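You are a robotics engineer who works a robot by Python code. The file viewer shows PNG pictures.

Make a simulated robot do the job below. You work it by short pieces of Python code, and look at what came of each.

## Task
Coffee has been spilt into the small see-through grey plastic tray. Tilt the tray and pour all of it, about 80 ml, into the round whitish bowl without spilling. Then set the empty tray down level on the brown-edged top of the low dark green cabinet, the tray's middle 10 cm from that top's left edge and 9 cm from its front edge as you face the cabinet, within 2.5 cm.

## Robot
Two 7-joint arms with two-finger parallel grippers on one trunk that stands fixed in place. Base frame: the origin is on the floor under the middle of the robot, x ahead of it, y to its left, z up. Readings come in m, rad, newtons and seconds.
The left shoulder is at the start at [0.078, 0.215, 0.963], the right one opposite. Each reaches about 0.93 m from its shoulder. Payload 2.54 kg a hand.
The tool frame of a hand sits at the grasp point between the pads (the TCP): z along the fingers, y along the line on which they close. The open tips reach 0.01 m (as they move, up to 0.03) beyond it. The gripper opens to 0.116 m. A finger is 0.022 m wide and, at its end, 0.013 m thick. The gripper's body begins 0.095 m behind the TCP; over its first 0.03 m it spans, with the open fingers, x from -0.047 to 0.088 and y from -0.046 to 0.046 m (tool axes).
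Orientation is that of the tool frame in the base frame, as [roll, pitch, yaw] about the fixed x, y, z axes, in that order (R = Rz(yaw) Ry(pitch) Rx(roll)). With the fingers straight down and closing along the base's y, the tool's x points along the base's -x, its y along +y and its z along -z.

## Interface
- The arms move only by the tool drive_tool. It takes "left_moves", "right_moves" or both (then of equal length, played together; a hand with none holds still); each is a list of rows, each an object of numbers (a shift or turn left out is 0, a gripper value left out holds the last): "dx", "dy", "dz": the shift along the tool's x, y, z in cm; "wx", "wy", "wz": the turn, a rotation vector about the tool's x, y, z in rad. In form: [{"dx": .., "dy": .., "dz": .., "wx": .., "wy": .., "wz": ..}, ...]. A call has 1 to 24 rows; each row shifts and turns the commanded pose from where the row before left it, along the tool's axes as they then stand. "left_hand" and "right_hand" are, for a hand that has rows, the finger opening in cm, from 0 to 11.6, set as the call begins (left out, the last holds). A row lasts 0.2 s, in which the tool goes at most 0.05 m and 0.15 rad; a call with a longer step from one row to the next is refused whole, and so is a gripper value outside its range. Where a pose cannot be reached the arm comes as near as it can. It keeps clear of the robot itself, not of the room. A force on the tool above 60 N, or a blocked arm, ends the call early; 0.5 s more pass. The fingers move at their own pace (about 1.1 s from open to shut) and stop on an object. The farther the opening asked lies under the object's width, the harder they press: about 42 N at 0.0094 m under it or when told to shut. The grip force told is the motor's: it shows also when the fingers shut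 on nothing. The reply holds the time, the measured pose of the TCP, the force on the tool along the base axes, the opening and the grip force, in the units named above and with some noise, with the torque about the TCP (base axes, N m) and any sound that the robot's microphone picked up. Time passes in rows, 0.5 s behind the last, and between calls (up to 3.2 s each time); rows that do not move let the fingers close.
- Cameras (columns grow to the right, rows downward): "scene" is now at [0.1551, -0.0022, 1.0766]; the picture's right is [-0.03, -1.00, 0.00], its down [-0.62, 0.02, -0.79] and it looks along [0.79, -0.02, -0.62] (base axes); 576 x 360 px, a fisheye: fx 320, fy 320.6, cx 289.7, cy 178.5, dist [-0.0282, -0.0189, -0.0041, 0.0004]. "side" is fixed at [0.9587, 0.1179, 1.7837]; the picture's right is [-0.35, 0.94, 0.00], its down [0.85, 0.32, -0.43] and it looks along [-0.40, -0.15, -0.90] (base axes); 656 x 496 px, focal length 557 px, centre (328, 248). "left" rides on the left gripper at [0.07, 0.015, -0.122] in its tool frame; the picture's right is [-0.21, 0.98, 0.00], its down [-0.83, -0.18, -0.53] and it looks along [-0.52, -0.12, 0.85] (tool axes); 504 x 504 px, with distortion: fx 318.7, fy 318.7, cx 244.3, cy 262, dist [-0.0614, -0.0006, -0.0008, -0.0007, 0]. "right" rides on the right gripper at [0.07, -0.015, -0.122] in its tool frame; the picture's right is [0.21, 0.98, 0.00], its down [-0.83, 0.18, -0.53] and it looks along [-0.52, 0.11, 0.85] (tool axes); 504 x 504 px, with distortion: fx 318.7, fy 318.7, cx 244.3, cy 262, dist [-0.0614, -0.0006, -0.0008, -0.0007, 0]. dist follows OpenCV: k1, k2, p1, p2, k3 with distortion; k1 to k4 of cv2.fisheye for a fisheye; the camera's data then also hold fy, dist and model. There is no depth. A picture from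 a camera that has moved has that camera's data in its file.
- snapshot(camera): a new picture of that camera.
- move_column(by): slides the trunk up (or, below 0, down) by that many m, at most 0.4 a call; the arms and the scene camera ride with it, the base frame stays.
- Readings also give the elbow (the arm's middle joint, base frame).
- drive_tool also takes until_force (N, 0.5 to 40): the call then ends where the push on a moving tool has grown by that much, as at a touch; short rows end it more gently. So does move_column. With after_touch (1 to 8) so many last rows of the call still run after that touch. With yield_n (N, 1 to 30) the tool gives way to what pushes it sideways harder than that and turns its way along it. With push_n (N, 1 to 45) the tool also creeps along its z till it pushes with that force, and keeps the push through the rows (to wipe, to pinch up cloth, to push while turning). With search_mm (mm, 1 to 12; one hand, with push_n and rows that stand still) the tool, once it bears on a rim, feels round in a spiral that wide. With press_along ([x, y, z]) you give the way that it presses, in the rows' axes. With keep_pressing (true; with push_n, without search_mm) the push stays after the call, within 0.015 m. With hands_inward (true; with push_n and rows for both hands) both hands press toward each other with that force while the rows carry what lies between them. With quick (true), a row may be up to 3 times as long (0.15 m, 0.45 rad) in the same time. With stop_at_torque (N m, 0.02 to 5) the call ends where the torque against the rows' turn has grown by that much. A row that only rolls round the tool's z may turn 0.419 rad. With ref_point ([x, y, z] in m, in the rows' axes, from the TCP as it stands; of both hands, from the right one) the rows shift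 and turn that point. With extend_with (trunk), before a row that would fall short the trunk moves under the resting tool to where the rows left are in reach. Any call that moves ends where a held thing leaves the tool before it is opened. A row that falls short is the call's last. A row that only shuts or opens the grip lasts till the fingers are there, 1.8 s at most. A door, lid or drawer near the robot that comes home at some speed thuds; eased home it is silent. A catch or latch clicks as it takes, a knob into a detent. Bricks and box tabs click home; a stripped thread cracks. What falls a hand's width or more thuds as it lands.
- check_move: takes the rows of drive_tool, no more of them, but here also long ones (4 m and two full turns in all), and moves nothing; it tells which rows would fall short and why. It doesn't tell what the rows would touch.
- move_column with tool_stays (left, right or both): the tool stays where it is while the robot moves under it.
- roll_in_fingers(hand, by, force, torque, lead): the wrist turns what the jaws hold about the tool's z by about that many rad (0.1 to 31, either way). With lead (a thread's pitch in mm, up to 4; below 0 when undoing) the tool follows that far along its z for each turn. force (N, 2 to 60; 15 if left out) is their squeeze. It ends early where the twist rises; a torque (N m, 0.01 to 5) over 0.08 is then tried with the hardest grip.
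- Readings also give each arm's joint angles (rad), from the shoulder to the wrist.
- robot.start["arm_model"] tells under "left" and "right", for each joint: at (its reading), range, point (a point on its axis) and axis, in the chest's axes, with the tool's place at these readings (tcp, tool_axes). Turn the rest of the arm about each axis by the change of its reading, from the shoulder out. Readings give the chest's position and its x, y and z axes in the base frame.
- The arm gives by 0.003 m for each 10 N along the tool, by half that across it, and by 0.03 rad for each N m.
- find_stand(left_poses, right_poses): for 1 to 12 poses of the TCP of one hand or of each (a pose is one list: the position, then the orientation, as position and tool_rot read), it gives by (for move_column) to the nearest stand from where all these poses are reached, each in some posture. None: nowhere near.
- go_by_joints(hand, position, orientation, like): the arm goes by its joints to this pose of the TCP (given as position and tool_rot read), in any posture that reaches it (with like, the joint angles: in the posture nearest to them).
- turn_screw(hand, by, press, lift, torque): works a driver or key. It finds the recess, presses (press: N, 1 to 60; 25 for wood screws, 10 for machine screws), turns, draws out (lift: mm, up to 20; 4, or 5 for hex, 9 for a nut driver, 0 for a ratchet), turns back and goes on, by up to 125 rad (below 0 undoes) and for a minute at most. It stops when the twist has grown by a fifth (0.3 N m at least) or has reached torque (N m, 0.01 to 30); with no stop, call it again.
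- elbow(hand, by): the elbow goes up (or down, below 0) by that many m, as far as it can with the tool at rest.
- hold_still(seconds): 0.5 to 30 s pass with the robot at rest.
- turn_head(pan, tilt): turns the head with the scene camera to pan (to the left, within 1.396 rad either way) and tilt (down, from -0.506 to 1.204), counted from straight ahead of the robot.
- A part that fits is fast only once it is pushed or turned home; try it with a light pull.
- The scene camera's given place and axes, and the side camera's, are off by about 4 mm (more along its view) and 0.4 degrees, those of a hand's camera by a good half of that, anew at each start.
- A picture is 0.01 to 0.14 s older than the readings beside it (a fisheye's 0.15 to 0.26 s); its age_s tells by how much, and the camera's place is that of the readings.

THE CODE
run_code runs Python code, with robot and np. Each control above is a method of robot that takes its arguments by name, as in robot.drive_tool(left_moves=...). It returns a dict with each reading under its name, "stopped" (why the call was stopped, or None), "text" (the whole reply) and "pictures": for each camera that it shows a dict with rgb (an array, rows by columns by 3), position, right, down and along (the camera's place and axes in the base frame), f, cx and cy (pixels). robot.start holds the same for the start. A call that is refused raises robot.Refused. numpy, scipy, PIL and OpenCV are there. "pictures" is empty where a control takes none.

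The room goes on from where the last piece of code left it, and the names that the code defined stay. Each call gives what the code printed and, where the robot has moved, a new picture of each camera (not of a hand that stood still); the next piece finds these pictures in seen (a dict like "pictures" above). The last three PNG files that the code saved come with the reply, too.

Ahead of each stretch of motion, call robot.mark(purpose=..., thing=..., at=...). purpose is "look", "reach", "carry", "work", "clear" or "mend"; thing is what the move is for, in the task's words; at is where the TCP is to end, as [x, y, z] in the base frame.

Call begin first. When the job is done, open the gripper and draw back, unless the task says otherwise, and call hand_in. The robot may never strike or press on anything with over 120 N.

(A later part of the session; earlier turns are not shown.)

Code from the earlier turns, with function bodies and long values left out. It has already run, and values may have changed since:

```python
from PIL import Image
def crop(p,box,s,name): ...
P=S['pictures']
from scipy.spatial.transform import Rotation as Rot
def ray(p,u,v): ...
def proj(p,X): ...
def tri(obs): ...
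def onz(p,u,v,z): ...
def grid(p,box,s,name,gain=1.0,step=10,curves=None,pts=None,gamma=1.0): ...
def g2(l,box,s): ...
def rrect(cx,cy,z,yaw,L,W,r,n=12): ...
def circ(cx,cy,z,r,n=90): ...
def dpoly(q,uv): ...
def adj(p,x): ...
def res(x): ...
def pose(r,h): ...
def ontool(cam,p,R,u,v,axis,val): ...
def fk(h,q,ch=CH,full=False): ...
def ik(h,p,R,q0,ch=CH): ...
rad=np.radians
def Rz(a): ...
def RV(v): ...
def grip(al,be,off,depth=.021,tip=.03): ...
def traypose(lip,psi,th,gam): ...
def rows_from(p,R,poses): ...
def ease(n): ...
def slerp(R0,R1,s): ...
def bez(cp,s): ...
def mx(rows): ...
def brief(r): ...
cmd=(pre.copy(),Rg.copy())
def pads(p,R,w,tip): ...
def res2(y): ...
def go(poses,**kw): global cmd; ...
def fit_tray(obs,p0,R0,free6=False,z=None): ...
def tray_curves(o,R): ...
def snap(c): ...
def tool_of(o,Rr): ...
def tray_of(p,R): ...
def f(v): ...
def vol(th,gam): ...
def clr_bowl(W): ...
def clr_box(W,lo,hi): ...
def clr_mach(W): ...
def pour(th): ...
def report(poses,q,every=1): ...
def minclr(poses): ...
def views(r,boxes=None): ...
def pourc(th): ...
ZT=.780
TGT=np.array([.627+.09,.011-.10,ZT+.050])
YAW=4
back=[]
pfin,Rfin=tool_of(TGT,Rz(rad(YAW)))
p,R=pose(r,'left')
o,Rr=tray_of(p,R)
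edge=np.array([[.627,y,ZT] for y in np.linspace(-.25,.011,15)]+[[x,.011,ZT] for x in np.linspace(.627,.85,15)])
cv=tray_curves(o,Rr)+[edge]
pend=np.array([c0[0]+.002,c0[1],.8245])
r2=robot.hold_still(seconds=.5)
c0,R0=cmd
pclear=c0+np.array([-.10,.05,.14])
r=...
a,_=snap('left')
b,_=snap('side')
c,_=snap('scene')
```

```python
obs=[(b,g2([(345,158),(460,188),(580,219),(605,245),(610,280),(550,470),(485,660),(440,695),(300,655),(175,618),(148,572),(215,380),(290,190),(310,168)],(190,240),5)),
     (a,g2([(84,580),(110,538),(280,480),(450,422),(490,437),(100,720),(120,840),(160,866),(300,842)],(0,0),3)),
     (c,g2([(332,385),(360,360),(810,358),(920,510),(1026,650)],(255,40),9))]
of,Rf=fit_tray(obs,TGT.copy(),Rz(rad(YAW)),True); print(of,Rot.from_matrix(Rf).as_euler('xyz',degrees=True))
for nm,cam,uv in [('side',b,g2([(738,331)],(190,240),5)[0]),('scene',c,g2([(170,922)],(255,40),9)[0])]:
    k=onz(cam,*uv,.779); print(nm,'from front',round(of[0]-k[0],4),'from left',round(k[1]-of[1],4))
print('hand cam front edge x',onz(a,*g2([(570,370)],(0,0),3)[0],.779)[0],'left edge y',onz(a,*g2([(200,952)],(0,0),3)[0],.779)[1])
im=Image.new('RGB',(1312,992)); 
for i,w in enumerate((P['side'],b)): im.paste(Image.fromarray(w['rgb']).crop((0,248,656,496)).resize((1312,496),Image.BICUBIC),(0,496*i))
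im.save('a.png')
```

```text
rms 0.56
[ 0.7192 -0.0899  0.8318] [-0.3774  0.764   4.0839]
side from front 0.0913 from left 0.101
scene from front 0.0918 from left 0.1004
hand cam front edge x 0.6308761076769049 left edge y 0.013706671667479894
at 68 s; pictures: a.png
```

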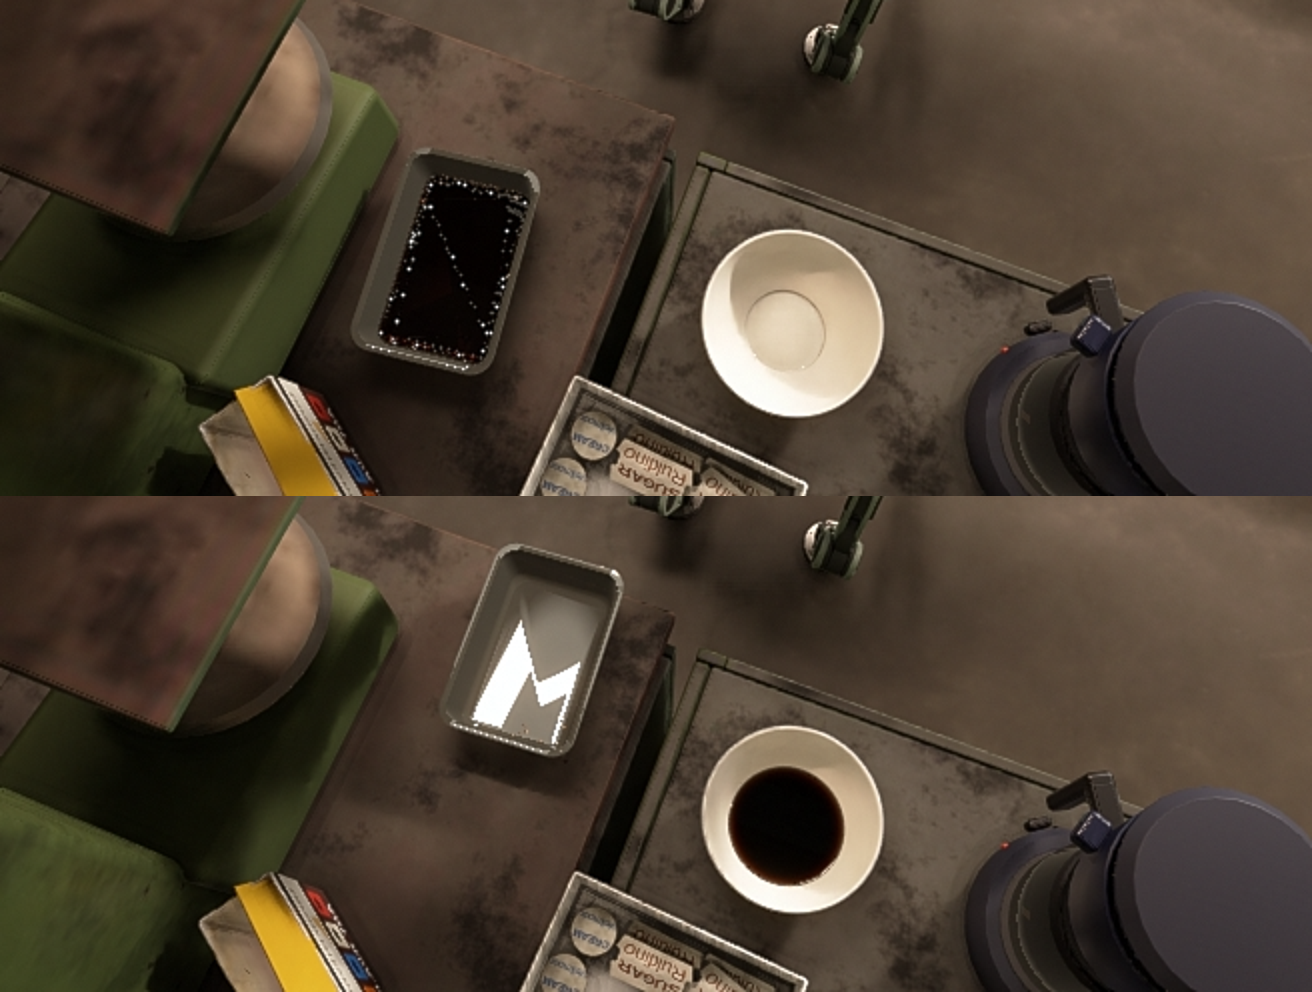

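Request:
hand_in()

```text
Handed in.
```

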